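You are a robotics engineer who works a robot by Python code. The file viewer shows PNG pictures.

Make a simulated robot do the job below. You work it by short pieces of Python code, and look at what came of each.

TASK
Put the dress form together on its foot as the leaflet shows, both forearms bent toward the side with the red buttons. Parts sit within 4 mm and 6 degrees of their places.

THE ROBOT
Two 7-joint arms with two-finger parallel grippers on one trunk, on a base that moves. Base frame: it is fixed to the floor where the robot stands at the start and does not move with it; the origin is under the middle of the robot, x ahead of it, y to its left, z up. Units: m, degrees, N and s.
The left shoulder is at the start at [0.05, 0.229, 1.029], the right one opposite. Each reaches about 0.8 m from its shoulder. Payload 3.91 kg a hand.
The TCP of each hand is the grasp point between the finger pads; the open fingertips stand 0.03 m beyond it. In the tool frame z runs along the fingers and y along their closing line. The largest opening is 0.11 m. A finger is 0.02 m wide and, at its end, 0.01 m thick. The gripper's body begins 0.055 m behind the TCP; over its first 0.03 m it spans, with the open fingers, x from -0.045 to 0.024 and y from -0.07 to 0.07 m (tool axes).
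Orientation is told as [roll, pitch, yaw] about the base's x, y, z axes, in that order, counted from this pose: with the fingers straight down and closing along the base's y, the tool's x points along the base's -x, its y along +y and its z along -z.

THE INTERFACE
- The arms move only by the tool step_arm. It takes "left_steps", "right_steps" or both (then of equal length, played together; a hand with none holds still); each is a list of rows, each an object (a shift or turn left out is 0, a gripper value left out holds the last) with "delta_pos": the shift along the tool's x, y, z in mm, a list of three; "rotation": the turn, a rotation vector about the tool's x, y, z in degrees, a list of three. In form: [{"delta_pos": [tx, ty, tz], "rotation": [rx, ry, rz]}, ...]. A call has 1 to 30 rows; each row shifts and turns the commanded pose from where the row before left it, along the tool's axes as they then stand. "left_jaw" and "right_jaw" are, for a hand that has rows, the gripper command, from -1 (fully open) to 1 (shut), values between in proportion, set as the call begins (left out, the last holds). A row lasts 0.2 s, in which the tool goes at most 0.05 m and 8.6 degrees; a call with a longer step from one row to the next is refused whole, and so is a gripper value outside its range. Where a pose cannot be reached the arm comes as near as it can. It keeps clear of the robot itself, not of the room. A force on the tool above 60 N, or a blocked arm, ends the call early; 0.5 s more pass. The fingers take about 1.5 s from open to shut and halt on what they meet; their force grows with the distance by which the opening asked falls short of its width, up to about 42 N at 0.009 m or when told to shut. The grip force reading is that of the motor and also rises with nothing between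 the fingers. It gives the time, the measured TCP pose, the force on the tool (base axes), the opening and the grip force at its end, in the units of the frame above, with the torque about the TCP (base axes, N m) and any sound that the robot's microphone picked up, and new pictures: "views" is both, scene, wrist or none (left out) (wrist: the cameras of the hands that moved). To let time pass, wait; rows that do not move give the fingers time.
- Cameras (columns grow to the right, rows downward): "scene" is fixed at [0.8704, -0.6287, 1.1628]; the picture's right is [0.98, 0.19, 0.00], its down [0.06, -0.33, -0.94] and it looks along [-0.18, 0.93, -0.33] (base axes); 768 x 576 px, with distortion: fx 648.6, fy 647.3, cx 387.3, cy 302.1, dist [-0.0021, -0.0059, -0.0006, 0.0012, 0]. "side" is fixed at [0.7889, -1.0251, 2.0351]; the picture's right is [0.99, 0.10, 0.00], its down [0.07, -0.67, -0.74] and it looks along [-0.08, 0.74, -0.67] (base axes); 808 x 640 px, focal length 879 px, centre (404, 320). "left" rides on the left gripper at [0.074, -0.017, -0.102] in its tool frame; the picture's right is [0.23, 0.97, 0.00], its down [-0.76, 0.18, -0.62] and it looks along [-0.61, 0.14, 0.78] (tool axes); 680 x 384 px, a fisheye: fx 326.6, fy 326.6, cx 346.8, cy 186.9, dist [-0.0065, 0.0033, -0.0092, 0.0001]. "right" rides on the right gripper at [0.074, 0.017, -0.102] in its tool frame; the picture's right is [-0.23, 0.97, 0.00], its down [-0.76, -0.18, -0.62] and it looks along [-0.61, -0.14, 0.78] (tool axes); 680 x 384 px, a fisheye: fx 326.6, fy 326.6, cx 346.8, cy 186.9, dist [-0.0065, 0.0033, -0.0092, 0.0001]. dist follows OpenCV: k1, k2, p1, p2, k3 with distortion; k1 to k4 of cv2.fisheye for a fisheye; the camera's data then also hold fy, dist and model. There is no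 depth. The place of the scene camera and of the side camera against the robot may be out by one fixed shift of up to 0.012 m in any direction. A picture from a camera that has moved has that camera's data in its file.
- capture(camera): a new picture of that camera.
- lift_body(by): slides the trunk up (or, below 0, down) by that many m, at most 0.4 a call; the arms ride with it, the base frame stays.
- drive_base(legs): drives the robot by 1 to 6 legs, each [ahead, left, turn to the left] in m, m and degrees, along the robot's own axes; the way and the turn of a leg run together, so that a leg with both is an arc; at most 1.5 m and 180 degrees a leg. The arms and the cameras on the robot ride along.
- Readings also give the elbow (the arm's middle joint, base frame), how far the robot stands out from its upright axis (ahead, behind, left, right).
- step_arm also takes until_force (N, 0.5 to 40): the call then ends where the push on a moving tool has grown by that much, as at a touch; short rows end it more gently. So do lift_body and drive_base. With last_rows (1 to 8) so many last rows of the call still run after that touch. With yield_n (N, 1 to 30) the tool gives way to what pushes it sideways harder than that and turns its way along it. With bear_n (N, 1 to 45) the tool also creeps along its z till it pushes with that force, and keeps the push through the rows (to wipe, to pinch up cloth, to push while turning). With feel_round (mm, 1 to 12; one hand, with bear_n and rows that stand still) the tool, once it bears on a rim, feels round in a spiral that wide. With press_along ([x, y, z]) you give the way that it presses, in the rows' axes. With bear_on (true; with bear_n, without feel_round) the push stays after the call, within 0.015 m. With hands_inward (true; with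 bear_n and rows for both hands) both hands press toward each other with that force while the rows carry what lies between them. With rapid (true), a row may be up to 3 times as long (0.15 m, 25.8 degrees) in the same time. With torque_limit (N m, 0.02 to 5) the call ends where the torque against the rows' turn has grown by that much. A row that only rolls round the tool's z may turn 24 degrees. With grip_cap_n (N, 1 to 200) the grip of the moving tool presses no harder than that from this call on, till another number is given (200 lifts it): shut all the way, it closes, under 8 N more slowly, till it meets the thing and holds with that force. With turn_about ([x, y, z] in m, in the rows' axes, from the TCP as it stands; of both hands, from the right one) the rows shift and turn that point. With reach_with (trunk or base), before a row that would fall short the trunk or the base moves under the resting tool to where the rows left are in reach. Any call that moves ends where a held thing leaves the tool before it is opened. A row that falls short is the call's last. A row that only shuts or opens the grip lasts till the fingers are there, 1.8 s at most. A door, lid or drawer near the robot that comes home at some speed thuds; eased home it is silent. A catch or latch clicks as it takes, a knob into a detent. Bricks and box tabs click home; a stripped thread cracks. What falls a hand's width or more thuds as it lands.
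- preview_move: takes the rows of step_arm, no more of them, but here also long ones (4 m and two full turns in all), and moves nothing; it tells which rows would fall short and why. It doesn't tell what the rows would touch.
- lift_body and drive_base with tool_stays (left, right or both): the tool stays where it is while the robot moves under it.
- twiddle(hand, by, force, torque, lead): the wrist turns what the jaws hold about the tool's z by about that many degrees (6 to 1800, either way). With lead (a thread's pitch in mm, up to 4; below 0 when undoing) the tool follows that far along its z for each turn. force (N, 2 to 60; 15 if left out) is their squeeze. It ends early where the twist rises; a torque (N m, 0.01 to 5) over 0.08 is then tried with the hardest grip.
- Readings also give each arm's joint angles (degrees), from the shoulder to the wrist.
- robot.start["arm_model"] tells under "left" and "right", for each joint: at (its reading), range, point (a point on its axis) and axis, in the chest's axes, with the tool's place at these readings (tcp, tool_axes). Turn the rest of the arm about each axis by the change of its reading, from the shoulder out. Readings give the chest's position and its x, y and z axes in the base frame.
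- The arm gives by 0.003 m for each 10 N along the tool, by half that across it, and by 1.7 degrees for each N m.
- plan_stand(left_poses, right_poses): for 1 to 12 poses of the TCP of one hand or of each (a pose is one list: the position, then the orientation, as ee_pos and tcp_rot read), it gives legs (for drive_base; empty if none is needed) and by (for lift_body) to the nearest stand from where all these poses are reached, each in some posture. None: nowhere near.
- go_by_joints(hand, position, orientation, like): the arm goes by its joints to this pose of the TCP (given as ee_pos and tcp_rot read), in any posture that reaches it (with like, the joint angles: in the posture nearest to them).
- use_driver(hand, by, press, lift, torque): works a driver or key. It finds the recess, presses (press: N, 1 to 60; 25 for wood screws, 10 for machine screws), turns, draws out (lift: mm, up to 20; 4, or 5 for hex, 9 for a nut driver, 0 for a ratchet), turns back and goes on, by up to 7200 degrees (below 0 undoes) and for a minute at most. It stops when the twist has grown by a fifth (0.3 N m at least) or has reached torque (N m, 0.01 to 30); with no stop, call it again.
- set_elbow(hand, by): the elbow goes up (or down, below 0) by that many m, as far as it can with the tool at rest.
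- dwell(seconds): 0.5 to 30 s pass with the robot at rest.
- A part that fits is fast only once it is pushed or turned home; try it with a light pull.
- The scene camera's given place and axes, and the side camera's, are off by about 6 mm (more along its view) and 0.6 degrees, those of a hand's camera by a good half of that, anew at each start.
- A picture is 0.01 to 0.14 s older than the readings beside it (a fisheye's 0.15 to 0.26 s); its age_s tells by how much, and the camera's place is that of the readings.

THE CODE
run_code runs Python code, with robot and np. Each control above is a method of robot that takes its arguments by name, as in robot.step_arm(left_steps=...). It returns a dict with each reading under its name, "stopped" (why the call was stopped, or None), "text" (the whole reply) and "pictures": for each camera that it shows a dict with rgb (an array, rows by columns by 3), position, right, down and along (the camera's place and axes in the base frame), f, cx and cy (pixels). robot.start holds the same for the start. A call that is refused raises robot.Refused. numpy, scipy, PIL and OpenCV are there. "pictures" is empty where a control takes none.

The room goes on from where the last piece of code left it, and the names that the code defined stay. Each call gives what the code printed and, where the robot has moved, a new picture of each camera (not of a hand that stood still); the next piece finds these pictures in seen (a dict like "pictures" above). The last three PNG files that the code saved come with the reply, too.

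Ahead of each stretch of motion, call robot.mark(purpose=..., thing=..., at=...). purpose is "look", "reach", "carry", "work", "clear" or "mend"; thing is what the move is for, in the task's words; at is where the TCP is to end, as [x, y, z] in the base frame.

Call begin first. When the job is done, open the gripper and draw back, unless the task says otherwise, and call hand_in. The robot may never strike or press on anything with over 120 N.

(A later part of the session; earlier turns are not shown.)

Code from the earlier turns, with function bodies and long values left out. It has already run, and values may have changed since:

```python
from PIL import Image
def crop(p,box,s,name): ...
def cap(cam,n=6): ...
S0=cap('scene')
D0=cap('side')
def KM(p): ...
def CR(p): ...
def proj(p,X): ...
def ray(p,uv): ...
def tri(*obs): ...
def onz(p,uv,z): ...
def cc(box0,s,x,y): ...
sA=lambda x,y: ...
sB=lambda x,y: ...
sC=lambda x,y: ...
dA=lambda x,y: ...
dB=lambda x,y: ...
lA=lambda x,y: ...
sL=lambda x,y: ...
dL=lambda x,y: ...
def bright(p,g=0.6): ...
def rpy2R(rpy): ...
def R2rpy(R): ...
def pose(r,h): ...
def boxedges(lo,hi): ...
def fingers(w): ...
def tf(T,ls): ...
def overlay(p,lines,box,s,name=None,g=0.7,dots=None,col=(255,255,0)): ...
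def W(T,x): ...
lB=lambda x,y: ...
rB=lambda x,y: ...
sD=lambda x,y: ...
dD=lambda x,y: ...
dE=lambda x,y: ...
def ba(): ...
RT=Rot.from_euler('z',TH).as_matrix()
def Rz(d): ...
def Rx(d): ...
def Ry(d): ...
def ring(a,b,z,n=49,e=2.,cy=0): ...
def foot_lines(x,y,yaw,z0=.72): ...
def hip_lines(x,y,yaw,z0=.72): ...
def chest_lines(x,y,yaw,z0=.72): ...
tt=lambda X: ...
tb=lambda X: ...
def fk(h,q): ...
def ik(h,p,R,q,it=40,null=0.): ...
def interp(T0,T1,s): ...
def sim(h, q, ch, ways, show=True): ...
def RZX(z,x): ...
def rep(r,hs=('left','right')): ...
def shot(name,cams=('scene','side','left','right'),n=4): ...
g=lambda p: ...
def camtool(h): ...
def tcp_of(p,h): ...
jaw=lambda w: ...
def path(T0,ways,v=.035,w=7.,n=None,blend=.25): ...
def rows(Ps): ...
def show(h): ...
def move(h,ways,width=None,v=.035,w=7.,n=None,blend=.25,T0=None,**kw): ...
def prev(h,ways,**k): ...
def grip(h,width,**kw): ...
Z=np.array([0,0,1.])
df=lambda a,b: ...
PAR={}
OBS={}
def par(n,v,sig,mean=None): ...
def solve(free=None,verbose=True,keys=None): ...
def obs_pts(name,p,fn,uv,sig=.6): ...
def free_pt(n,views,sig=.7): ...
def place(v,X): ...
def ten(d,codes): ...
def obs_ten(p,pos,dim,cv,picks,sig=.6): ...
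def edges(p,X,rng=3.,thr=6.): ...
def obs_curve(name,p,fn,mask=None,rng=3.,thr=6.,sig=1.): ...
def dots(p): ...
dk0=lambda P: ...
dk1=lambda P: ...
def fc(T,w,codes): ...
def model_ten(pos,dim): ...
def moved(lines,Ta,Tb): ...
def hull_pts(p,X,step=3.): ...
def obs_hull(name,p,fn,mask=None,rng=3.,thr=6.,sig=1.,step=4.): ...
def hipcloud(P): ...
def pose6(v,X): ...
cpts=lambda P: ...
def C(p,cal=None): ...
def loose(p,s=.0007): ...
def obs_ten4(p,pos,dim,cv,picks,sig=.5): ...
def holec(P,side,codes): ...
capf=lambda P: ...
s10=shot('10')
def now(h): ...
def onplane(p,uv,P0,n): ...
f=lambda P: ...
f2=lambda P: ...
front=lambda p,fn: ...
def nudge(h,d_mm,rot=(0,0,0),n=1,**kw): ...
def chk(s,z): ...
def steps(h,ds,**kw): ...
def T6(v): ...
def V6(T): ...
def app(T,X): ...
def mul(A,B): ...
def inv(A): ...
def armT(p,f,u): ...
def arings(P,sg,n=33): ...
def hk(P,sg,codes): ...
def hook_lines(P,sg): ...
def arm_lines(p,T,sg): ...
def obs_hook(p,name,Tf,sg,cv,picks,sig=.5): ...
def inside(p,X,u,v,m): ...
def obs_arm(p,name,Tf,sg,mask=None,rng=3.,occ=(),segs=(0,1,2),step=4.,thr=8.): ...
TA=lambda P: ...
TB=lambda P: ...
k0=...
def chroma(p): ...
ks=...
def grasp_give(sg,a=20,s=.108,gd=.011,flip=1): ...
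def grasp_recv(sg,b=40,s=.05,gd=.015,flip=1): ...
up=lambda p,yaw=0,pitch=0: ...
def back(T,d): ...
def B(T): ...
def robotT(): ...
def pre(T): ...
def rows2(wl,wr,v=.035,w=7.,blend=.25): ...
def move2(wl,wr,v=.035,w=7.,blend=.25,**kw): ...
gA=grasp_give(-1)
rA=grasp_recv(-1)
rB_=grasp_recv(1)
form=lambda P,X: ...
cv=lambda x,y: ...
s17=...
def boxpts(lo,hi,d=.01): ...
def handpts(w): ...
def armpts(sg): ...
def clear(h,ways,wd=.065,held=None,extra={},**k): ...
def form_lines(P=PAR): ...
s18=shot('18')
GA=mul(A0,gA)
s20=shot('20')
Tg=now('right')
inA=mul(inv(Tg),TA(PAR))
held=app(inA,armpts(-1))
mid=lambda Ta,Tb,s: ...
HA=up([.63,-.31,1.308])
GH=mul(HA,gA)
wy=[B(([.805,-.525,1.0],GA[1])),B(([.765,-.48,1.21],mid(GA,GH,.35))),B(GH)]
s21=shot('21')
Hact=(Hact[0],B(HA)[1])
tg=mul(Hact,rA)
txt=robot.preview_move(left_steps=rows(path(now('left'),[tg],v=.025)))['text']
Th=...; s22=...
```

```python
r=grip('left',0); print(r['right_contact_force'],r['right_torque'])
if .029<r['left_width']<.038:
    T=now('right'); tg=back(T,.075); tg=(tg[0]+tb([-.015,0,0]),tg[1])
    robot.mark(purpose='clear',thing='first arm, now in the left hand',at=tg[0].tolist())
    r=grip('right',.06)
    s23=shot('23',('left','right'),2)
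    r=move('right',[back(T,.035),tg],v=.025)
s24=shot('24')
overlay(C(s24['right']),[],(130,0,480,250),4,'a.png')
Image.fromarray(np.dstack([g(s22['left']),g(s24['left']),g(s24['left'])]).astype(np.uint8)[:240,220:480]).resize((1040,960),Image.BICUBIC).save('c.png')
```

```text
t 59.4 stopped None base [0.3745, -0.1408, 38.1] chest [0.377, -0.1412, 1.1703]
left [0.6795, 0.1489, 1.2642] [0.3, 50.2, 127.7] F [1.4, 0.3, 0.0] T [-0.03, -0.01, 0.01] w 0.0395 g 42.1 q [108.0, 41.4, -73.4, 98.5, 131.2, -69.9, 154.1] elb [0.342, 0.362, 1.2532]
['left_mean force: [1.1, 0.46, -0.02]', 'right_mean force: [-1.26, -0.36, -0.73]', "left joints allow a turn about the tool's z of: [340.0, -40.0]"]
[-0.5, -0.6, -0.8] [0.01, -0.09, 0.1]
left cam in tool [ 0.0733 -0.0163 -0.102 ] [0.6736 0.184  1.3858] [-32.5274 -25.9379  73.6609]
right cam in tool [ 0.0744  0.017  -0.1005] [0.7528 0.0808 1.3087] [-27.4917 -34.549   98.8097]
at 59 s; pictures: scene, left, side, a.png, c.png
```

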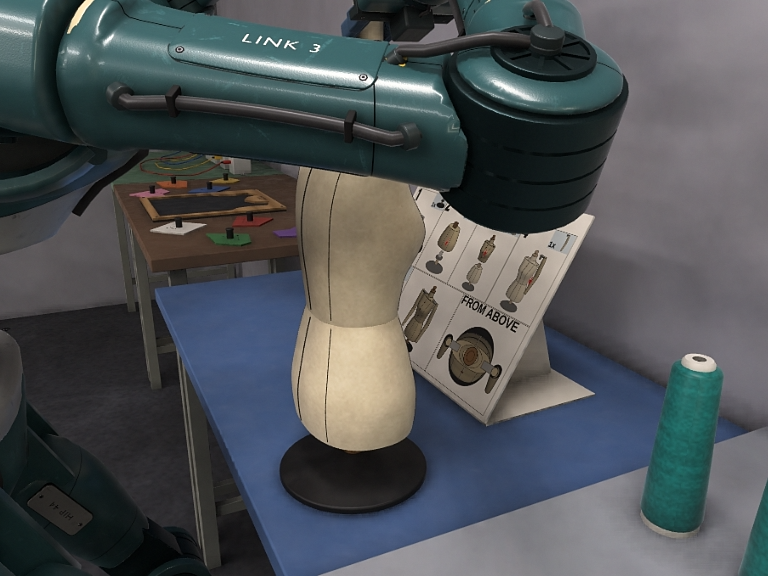

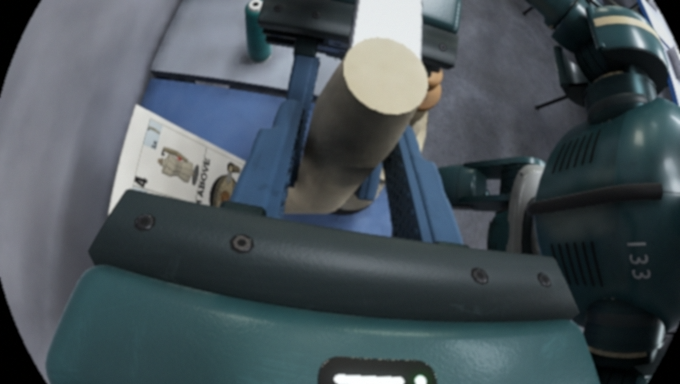

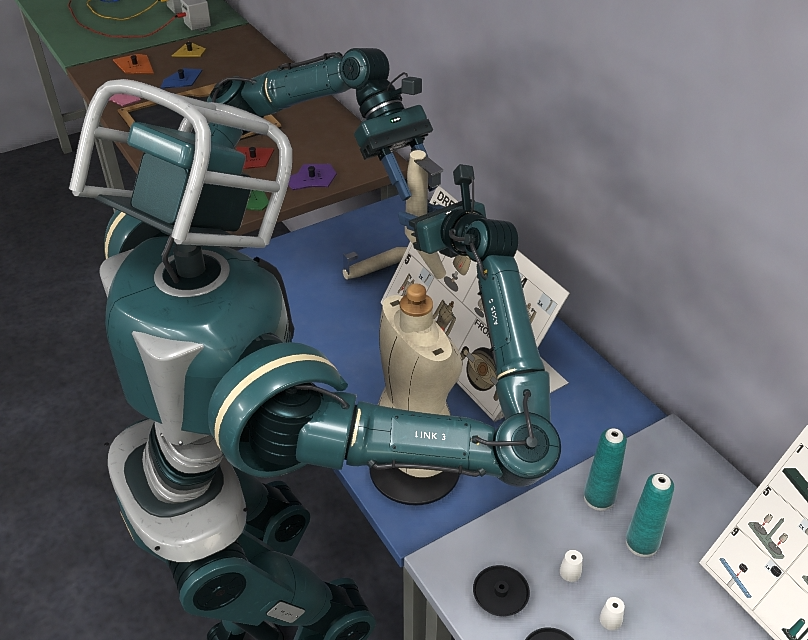

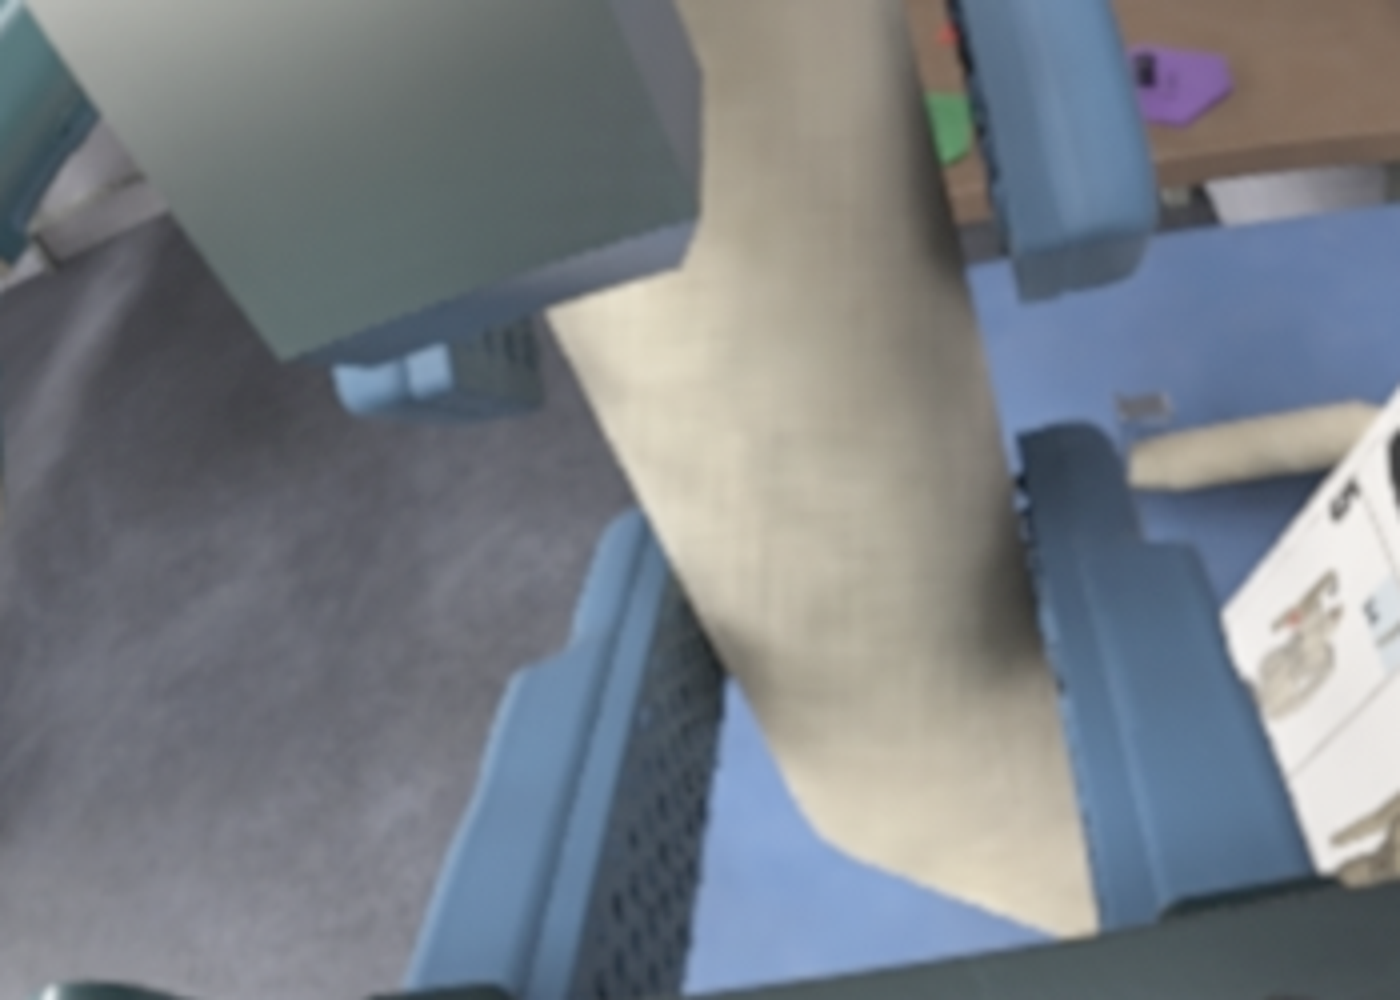

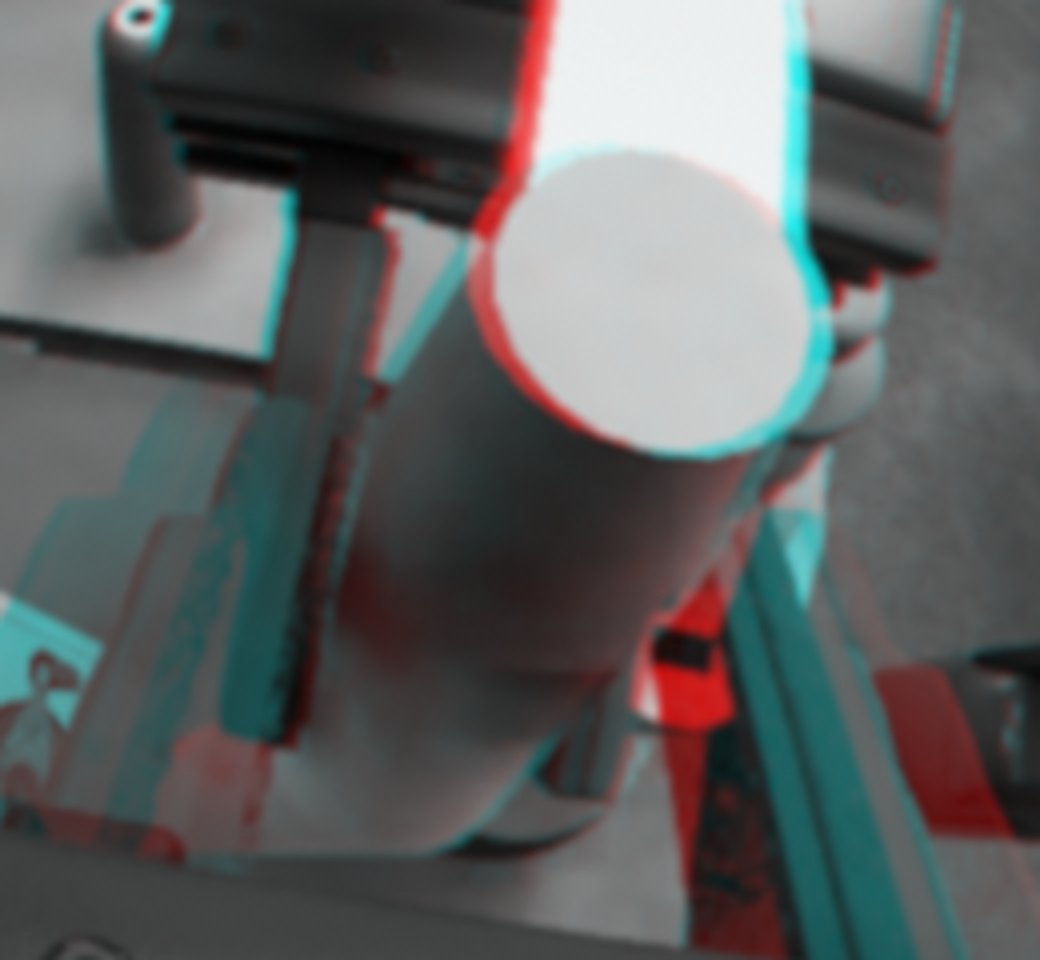

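```python
T=now('right'); tg=back(T,.075); tg=(tg[0]+tb([-.015,0,0]),tg[1])
robot.mark(purpose='clear',thing='first arm, now in the left hand',at=tg[0].tolist())
r=grip('right',.06); print(r['left_width'])
s25=shot('25',('left','right'),3)
if r['left_width']>.03:
    r=move('right',[back(T,.035),tg],v=.025)
s26=shot('26')
overlay(C(s26['right']),[],(180,0,480,250),4.5,'a.png')
overlay(C(s26['side']),[],(385,140,465,290),9,'b.png')
overlay(C(s26['left']),[],(230,0,470,240),5,'c.png');
```

```text
t 60.2 stopped None base [0.3745, -0.1408, 38.1] chest [0.377, -0.1412, 1.1703]
right [0.6971, 0.125, 1.2045] [0.6, 70.0, -52.0] F [0.1, 0.2, 0.7] T [0.03, 0.02, -0.01] w 0.0605 g 0.1 q [78.1, 38.0, -55.9, 110.1, -65.9, 51.9, -22.7] elb [0.8652, -0.2744, 1.1303]
['left_mean force: [0.31, 0.58, 0.21]', 'right_mean force: [-0.43, -0.42, -0.4]', "right joints allow a turn about the tool's z of: [280.0, -150.0]"]
0.0395
left cam in tool [ 0.0735 -0.0162 -0.1021] [0.6735 0.1837 1.3856] [-32.4908 -26.0208  73.6117]
right cam in tool [ 0.0747  0.0172 -0.1023] [0.7534 0.0792 1.3097] [-27.4615 -34.3794  98.8553]
t 61.7 stopped None base [0.3745, -0.1408, 38.1] chest [0.3771, -0.141, 1.1707]
right [0.7286, 0.0612, 1.2309] [0.6, 70.0, -51.6] F [0.6, -0.4, 0.0] T [-0.02, 0.0, -0.01] w 0.0605 g 0.0 q [77.1, 48.4, -48.9, 112.6, -55.3, 58.4, -27.5] elb [0.8651, -0.3337, 1.1358]
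["right joints allow a turn about the tool's z of: [270.0, -150.0]"]
 true right [0.7284 0.0614 1.2305] [  0.76  69.99 -51.43]
left cam in tool [ 0.0744 -0.017  -0.1021] [0.6727 0.1838 1.3856] [-32.4646 -26.0175  73.5672]
right cam in tool [ 0.0735  0.0171 -0.1012] [0.7847 0.0162 1.3346] [-27.3887 -34.4979  98.7431]
at 62 s; pictures: scene, right, side, a.png, b.png, c.png
```

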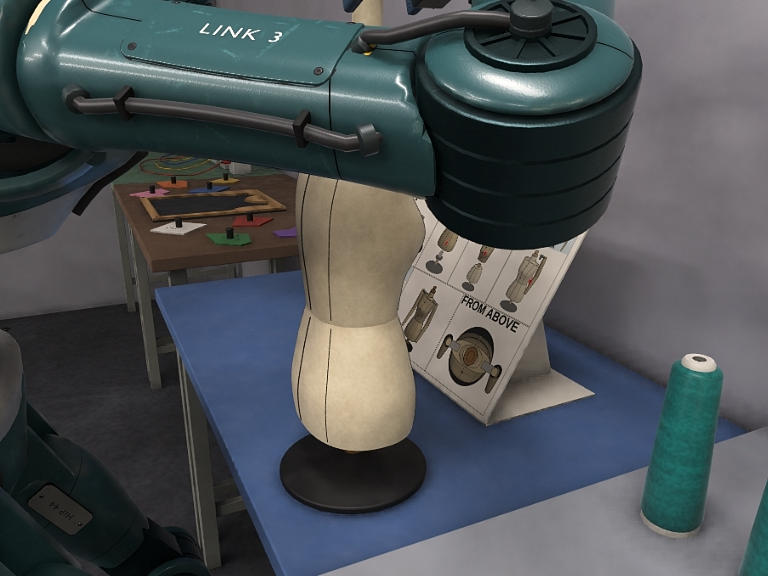

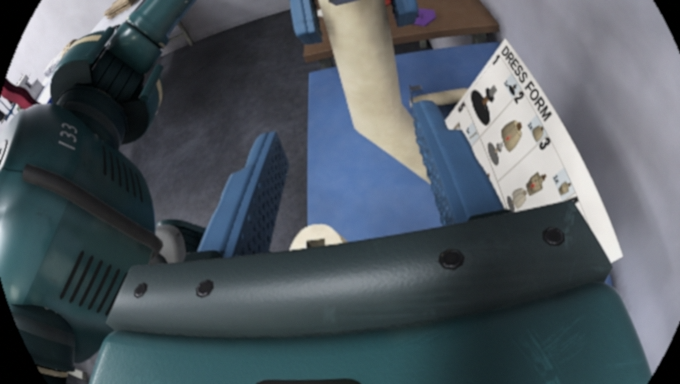

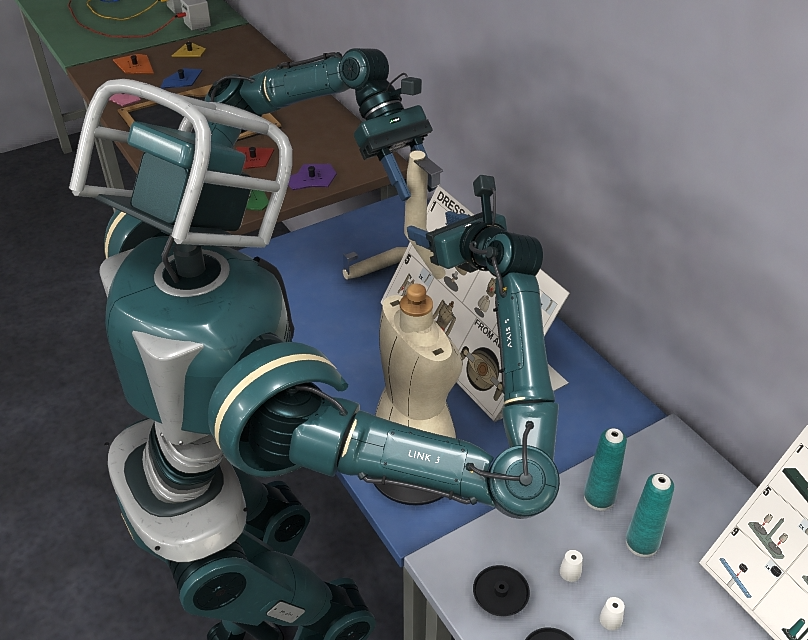

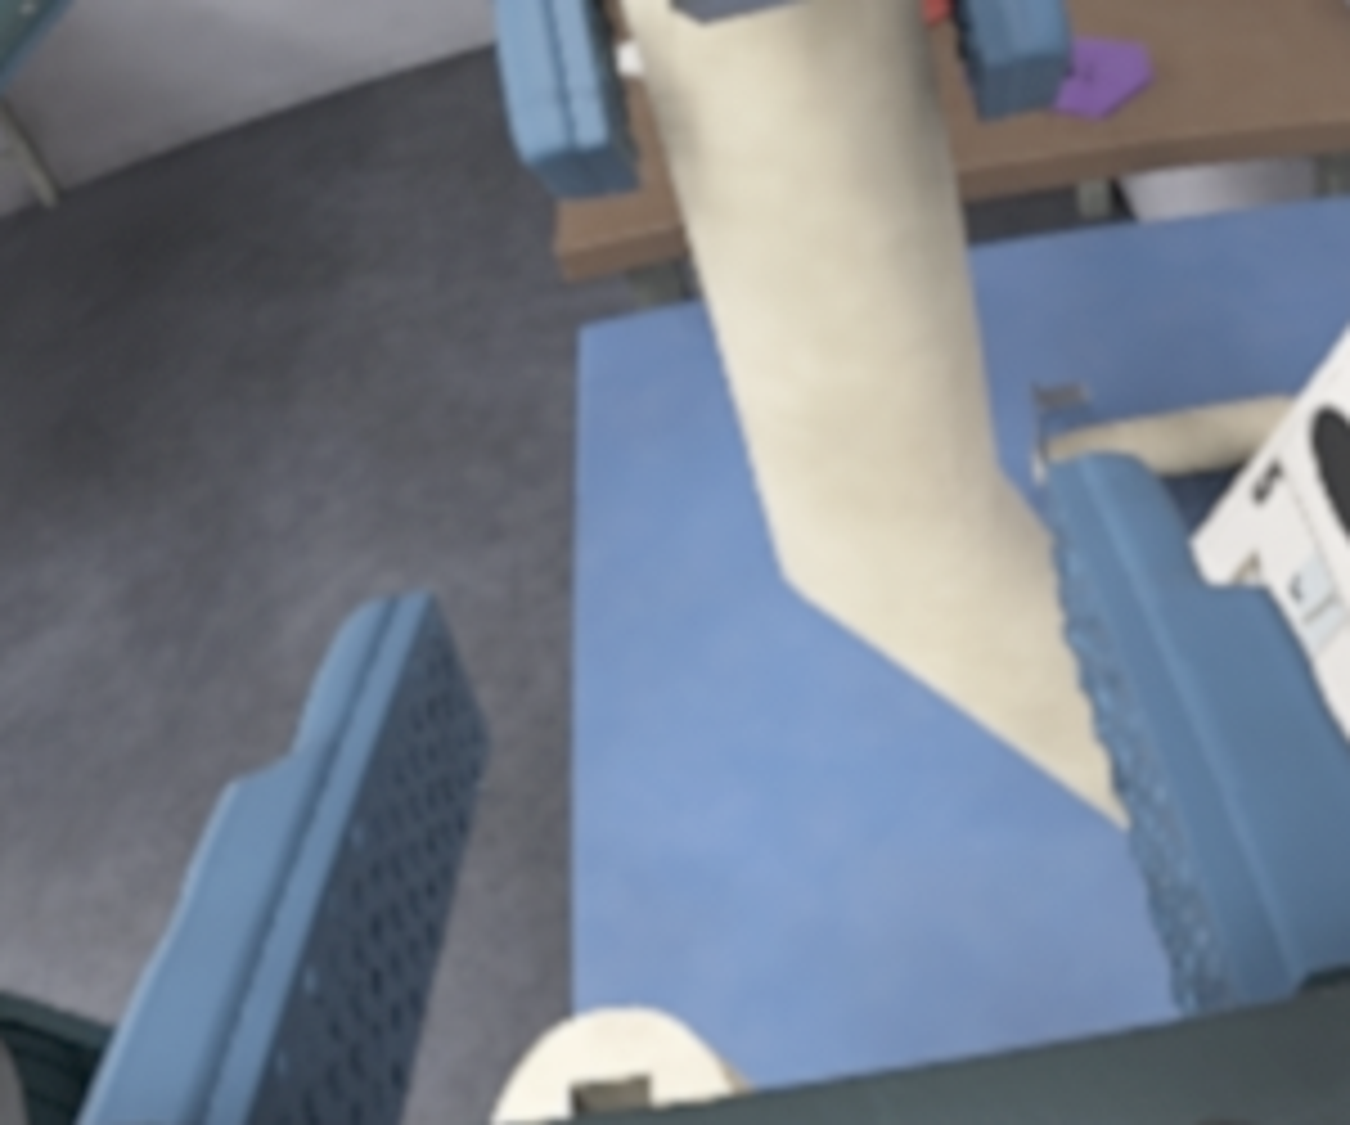

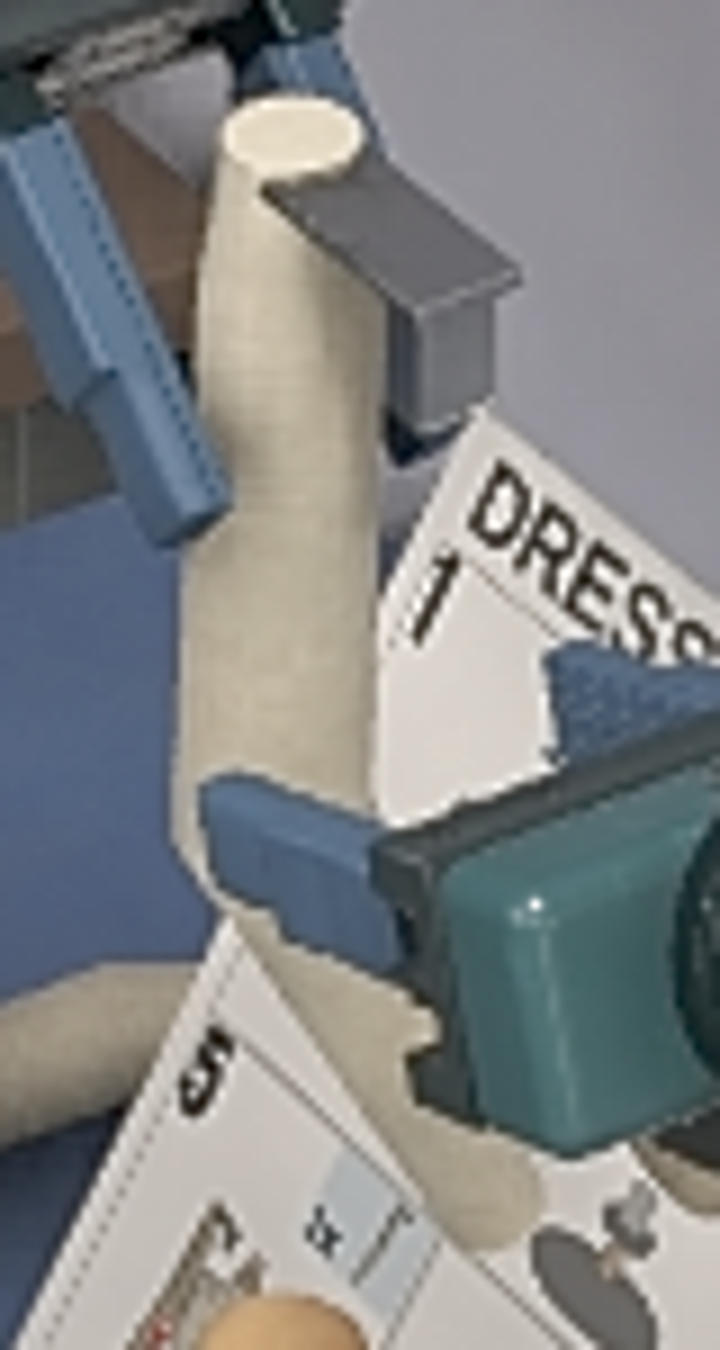

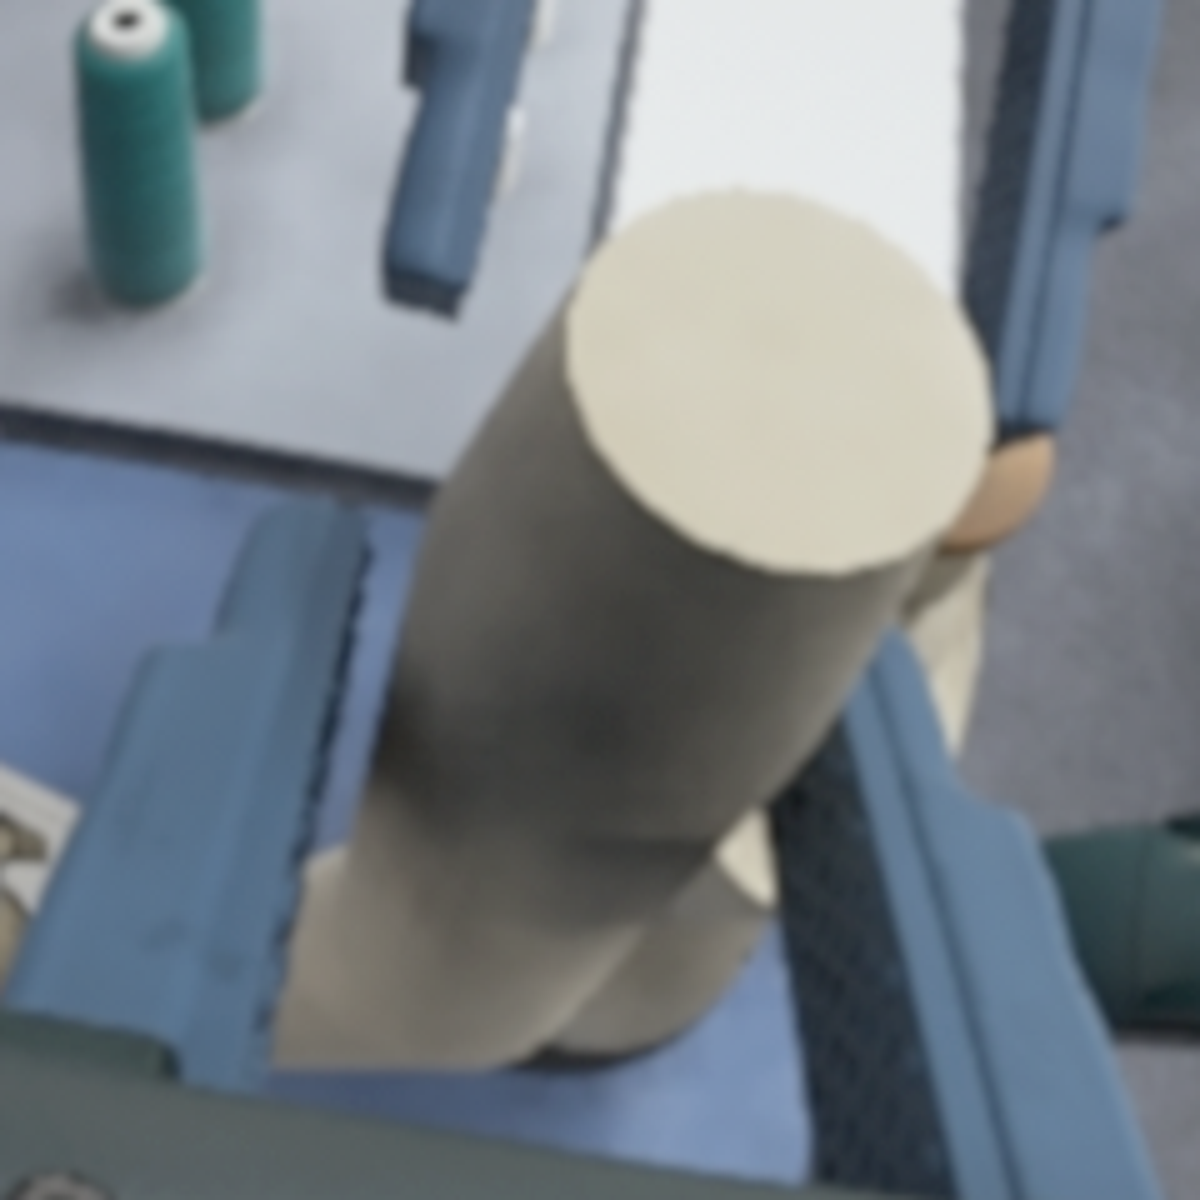

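```python
def chroma(p):
    q=dict(p); a=p['rgb'].astype(float); c=(a[...,0]-a[...,2])*1.5+128; q['rgb']=np.dstack([c,c*0,c*0]); return q
def handT(P,p,h):
    k='_T'
    if k not in p: p[k]=tcp_of(p,h)
    return p[k][0]+P.get('p:o'+h+p['shot'],0),p[k][1]
def occl(T,w): return [app(T,boxpts([-.011,s*w/2,-.06],[.011,s*(w/2+.018),.031],.05)) for s in(1,-1)]+[app(T,boxpts([-.024,-.07,-.1],[.024,.07,-.055],.02))]
for p in(s18['right'],s24['right'],s24['left'],s26['right'],s26['left'],s21['left'],s21['right'],s17['right']): loose(p)
par('inL',V6(mul(inv(now('left')),Th)),[.01]*3+[.1]*3); par('inR',V6(inA),[.01]*3+[.1]*3)
T26=lambda P:mul(handT(P,s26['left'],'left'),T6(P['inL'])); T24=lambda P:mul(handT(P,s24['left'],'left'),T6(P['inL'])); T21=lambda P:mul(handT(P,s21['right'],'right'),T6(P['inR']))
for k in ks:
    if k not in k0: OBS.pop(k,None)
PAR['hook'][7]=.008; par('r0',[.012,.012],.002); par('r1',[.016,.016,0,0,-.022],[.002,.002,.002,.002,.008]); par('r2',[.018,.018,-.002,-.002,-.14],[.002,.002,.008,.008,.01]); par('r3',[.011,.011,.051,-.003,-.26],[.002,.002,.02,.01,.02])
OBS['round']=lambda P:np.array([P[k][0]-P[k][1] for k in('r0','r1','r2','r3')])/.0004
k1=['round',obs_hook(s26['side'],'L',T26,-1,lambda x,y:cc((385,140),9,x,y),{('P',-1,1):(417,305),('P',1,1):(524,270),('G',-1,1,1):(421,436),('G',1,1,1):(492,406),'top':(293,135)}),
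 obs_hook(s24['right'],'L',T24,-1,lambda x,y:cc((130,0),4,x,y),{('G',-1,1,1):(283,362),('G',1,1,1):(698,214),('G',1,0,1):(703,70)},1.5),
 obs_hook(s21['right'],'R',T21,-1,lambda x,y:cc((140,0),3,x,y),{('G',-1,1,1):(181,271),('G',1,1,1):(496,160),('G',1,0,1):(497,50)},1.5),
 obs_hook(s26['left'],'L',T26,-1,lambda x,y:cc((230,0),5,x,y),{'top':(780,372)},2.),
 obs_hook(s22['side'],'R',T21,-1,lambda x,y:cc((350,80),6,x,y),{('P',-1,1):(495,565),('P',1,1):(565,541),'top':(409,449)})]
shape=['armA','armB','inL','inR','hook','r0','r1','r2','r3']+['p:o'+k for k in('left14','left10','right18','right24','left24','right26','left26','left21','right21','right17')]
solve([k for k in shape if k[0]!='r'],False,k0+k1)
def obs_top(p,name,Tf,sg,rng,sides=(1,-1)):
    obs_curve(name+'top',p,lambda P:app(Tf(P),ring(*P['r0'],P['hook'][7],41)),None,rng,4,.7); o=[name+'top']
    for sx in sides:
        obs_curve(name+'pl%d'%sx,p,lambda P,sx=sx:app(Tf(P),np.linspace([sx*P['hook'][0],sg*.016,P['hook'][1]],[sx*P['hook'][0],sg*.05,P['hook'][1]],16)),None,rng,4,.8); o.append(name+'pl%d'%sx)
    return [k+'@'+p['cam'][:2]+p['shot'] for k in o if k+'@'+p['cam'][:2]+p['shot'] in OBS]
oR26=occl(tcp_of(s26['right'],'right'),.06); oL26=occl(tcp_of(s26['left'],'left'),.0395)
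for rng in(6,3,2):
    ks=k0+k1+obs_top(s26['left'],'L',T26,-1,rng)+obs_arm(chroma(S0),'A',TA,-1,lambda u,v:u<655,rng,step=6)+obs_arm(chroma(D0),'A',TA,-1,None,rng,step=6)+obs_arm(chroma(s10['left']),'B',TB,1,None,rng,step=8)\
      +obs_arm(chroma(s18['right']),'A',TA,-1,lambda u,v:u<418,rng,step=8)+obs_arm(chroma(s17['right']),'A',TA,-1,None,rng,step=8)\
      +obs_arm(s26['right'],'L',T26,-1,None,rng,oR26+oL26[:2],step=6)+obs_arm(chroma(s26['left']),'L',T26,-1,lambda u,v:(v>100)&(v<165),rng,(),(0,1),step=6)\
      +obs_arm(s26['side'],'L',T26,-1,None,min(rng,3),oR26+oL26[:2])+obs_arm(chroma(s21['left']),'R',T21,-1,lambda u,v:(u<305)|(v<95),rng,step=6)+obs_arm(s21['right'],'R',T21,-1,None,rng,occl(tcp_of(s21['right'],'right'),.035),(1,2),step=8)
    solve(shape,rng==2,ks)
for n,T in(('A',TA(PAR)),('B',TB(PAR)),('now',T26(PAR))): print(n,tt(T[0]),(RT.T@T[1]).round(3).T)
for nm,p,bx,s in(('a',s26['right'],(230,0,480,200),5),('b',s26['side'],(385,140,465,290),8),('c',s26['left'],(230,0,470,240),4.5)): overlay(C(p),arm_lines(p,T26(PAR),-1),bx,s,nm+'.png',dots=dots(p))
```

```text
armA [ 0.9051  0.0404  0.7416 -0.8282 -1.6805  1.691 ] +- [0.0007 0.0007 0.0006 0.012  0.0161 0.0119]
armB [ 0.4925  0.5279  0.7411  1.4482 -0.7006 -0.7085] +- [0.0009 0.001  0.0011 0.0136 0.0132 0.0105]
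inL [ 0.0425  0.0012 -0.0151 -1.6789  1.6997 -0.7527] +- [0.0006 0.0001 0.0007 0.0126 0.0088 0.0136]
inR [ 0.1016  0.0006 -0.0216  1.4763  1.4235  1.0293] +- [0.0008 0.0002 0.0008 0.0113 0.0122 0.0121]
hook [0.0105 0.0033 0.0536 0.0078 0.0396 0.0498 0.0245 0.0045] +- [0.0001 0.0006 0.0006 0.0001 0.0007 0.0006 0.0006 0.0008]
r0 [0.0122 0.0122] +- [0.0001 0.0001]
r1 [ 0.0165  0.0162 -0.0002 -0.0015 -0.0296] +- [0.0001 0.0004 0.0003 0.0007 0.0029]
r2 [ 0.0178  0.0177 -0.0024 -0.0049 -0.1388] +- [0.0001 0.0004 0.0012 0.0019 0.0014]
r3 [ 0.0123  0.0122  0.0477 -0.0097 -0.2623] +- [0.0004 0.0004 0.0022 0.0035 0.0016]
{'AH@sc0': 0.6, 'AH@si0': 0.8, 'AH@le14': 0.7, 'BH@le10': 0.7, 'BH@sc8': 0.3, 'BH@le8': 0.6, 'round': 0.4, 'LH@si26': 0.6, 'LH@ri24': 0.4, 'RH@ri21': 0.3, 'LH@le26': 0.5, 'RH@si22': 1.6, 'Ltop@le26': 0.5, 'Lpl1@le26': 0.1, 'Lpl-1@le26': 0.2, 'A0@sc0': 0.5, 'A1@sc0': 0.6, 'A2@sc0': 0.3, 'A0@si0': 0.4, 'A1@si0': 0.4, 'A2@si0': 0.5, 'B0@le10': 0.4, 'B1@le10': 0.3, 'B2@le10': 0.5, 'A1@ri18': 0.3, 'A2@ri18': 0.6, 'A1@ri17': 0.3, 'A2@ri17': 0.6, 'L1@ri26': 0.7, 'L2@ri26': 0.1, 'L0@le26': 0.4, 'L1@le26': 0.7, 'L0@si26': 0.2, 'L1@si26': 0.6, 'L2@si26': 0.7, 'R0@le21': 0.8, 'R1@le21': 0.7, 'R2@le21': 0.3, 'R1@ri21': 0.5}
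A [ 0.7409 -0.5215  0.7416] [[-0.01   1.    -0.013]
 [ 0.    -0.013 -1.   ]
 [-1.    -0.01  -0.   ]]
B [0.7125 0.1166 0.7411] [[ 0.009 -1.    -0.002]
 [ 0.007 -0.002  1.   ]
 [-1.    -0.009  0.007]]
now [ 0.6262 -0.3121  1.3054] [[ 0.999  0.024  0.028]
 [-0.024  1.     0.001]
 [-0.028 -0.002  1.   ]]
at 62 s; pictures: a.png, b.png, c.png
```

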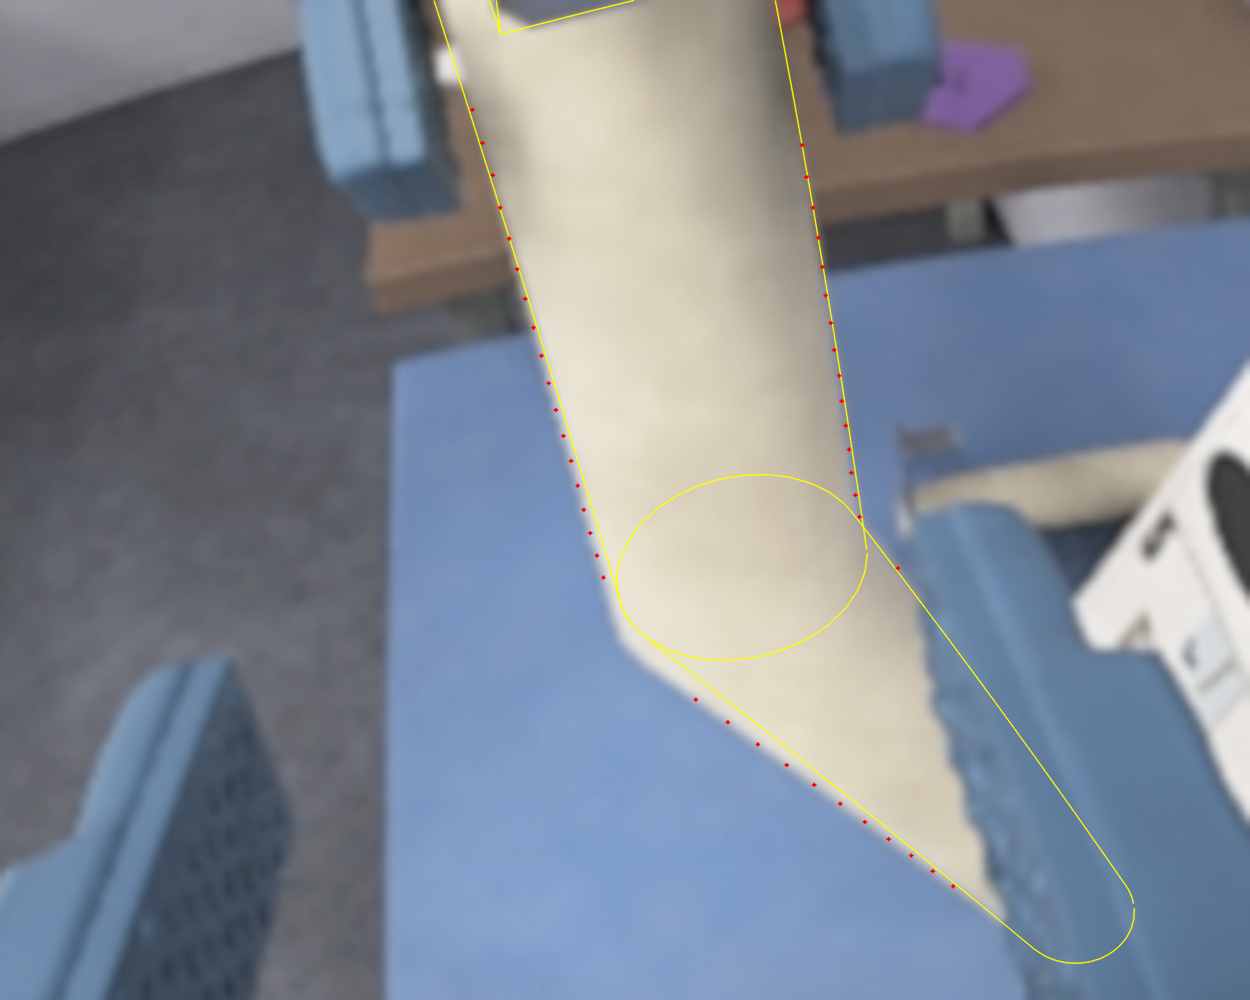

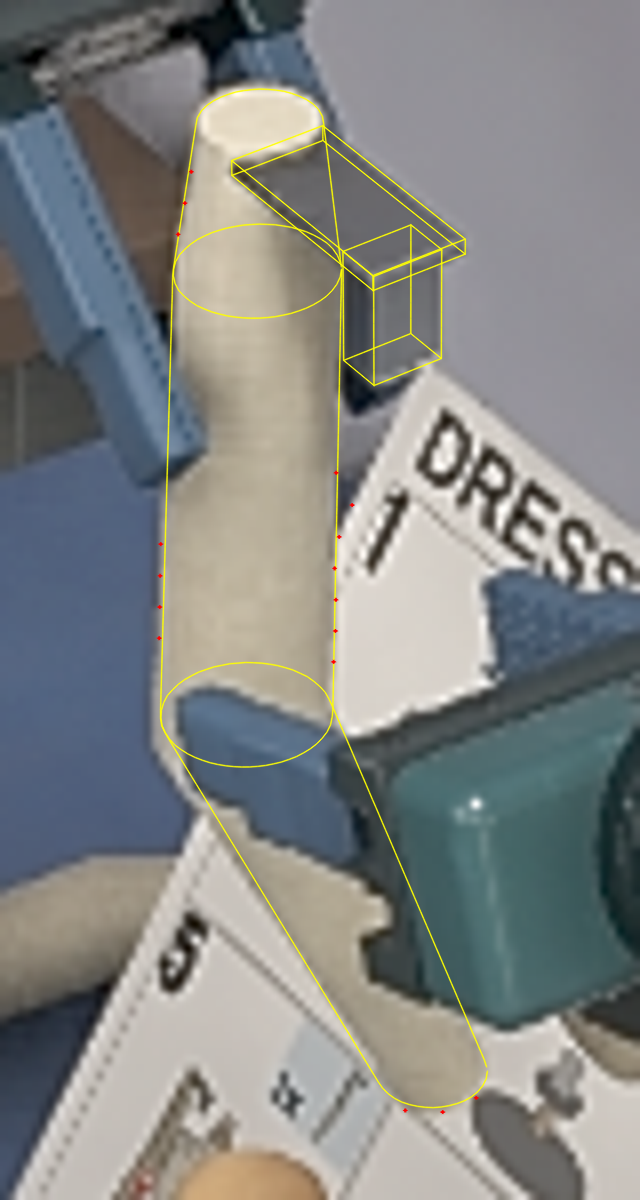

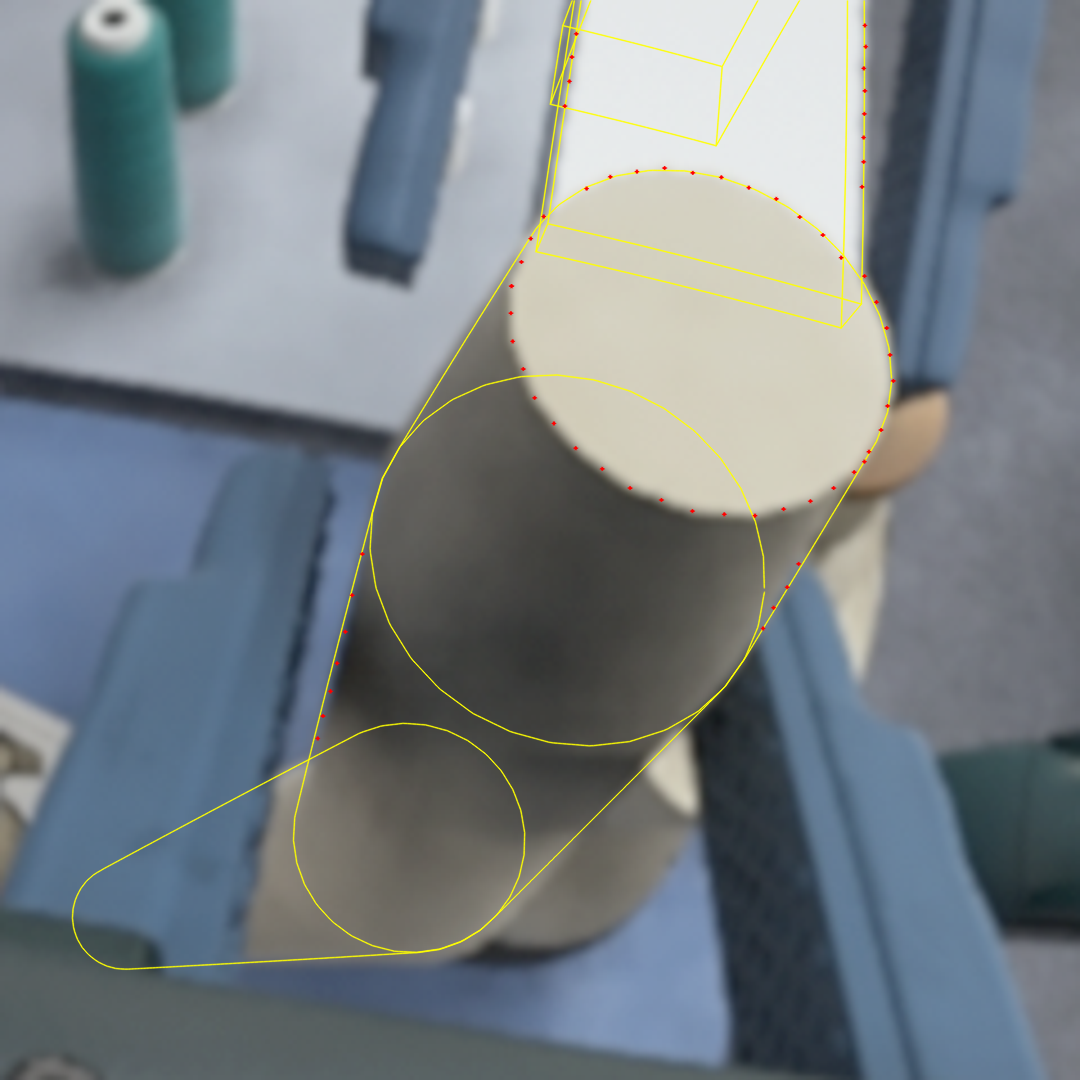

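```python
def seat(sg,dz=0,dl=0,P=PAR):
    R=Rz(P['form'][2]-90); hole=form(P,[[-sg*P['cdim'][0],0,P['cdim'][1]]])[0]; mc=(P['hook'][4]+P['hook'][5])/2
    return hole-R[:,1]*sg*(mc+dl)+Z*dz,R
inL=mul(inv(now('left')),T26(PAR)); inL=interp(inL,T6(PAR['inL']),.5)
wl=[mul(seat(-1,.085,.02),inv(inL)),mul(seat(-1,.037),inv(inL))]
wr=[B(([.643,-.47,1.225],rB_[1]))]
clear('left',wl,.04,app(inL,armpts(-1)),v=.025); clear('right',wr,.06)
a,b=rows2(wl,wr,v=.025); txt=robot.preview_move(left_steps=a,right_steps=b)['text']; print(len(a),txt)
if txt.startswith('every row'):
    robot.mark(purpose='carry',thing='first arm onto the shoulder',at=mul(seat(-1),inv(inL))[0].tolist())
    r=move2(wl,wr,v=.025); show('left'); print(wl[-1][0],R2rpy(wl[-1][1]))
    s27=shot('27',n=6); Tn=mul(now('left'),inL)
    def around(p,X,hw,hh=None):
        u,v=proj(C(p),X)[0].round().astype(int); hh=hh or hw; return (u-hw,v-hh,u+hw,v+hh)
    hA=form(PAR,cpts(PAR))[0]
    for nm,c,hw,s in(('a','right',35,11),('b','side',24,16)):
        bx=around(s27[c],hA+Z*.018,hw); print(c,bx)
        Image.fromarray(np.hstack([overlay(C(s27[c]),[],bx,s),overlay(C(s27[c]),form_lines()+tf(Tn,hook_lines(PAR,-1)),bx,s)])).save(nm+'.png')
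    overlay(C(s27['left']),form_lines(),(250,0,470,160),6,'c.png')
```

```text
11 rows; end q [ 96.  53. -91. 126. 118. -45. 151.] err 0.0000 {'hand/form': (np.float64(0.014), 11), 'held/form': (np.float64(0.008), 11)}
5 rows; end q [ 88.  50. -54. 101. -56.  82. -31.] err 0.0000 {'hand/form': (np.float64(0.048), 3)}
11 every row is in reach
t 64.3 stopped None base [0.3745, -0.1408, 38.1] chest [0.3773, -0.141, 1.1699]
left [0.627, 0.1007, 1.0771] [2.7, 49.7, 127.0] F [-0.9, 0.8, 1.0] T [0.0, 0.02, -0.01] w 0.0395 g 41.9 q [91.8, 52.6, -85.9, 126.2, 115.8, -48.1, 153.6] elb [0.2913, 0.3825, 1.1792]
right [0.7971, 0.0228, 1.2245] [-0.6, 50.2, -52.5] F [0.8, -0.4, -0.3] T [0.0, 0.03, -0.02] w 0.0605 g 0.1 q [87.2, 49.5, -52.2, 100.1, -56.1, 83.2, -30.4] elb [0.8662, -0.3362, 1.1721]
["left joints allow a turn about the tool's z of: [330.0, -20.0]", "right joints allow a turn about the tool's z of: [240.0, -150.0]"]
 true left [0.6263 0.1008 1.0763] [  2.72  49.67 126.96]
[0.6245 0.1007 1.0746] [  2.7838  50.1209 126.7097]
left cam in tool [ 0.0722 -0.0166 -0.1016] [0.6259 0.1376 1.1973] [-32.5955 -25.7253  73.7424]
right cam in tool [ 0.0729  0.0157 -0.1016] [0.8294 0.0082 1.3454] [-27.3324 -34.5377  98.7289]
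right (np.int64(225), np.int64(73), np.int64(295), np.int64(143))
side (np.int64(371), np.int64(271), np.int64(419), np.int64(319))
at 64 s; pictures: scene, right, left, side, a.png, b.png, c.png
```

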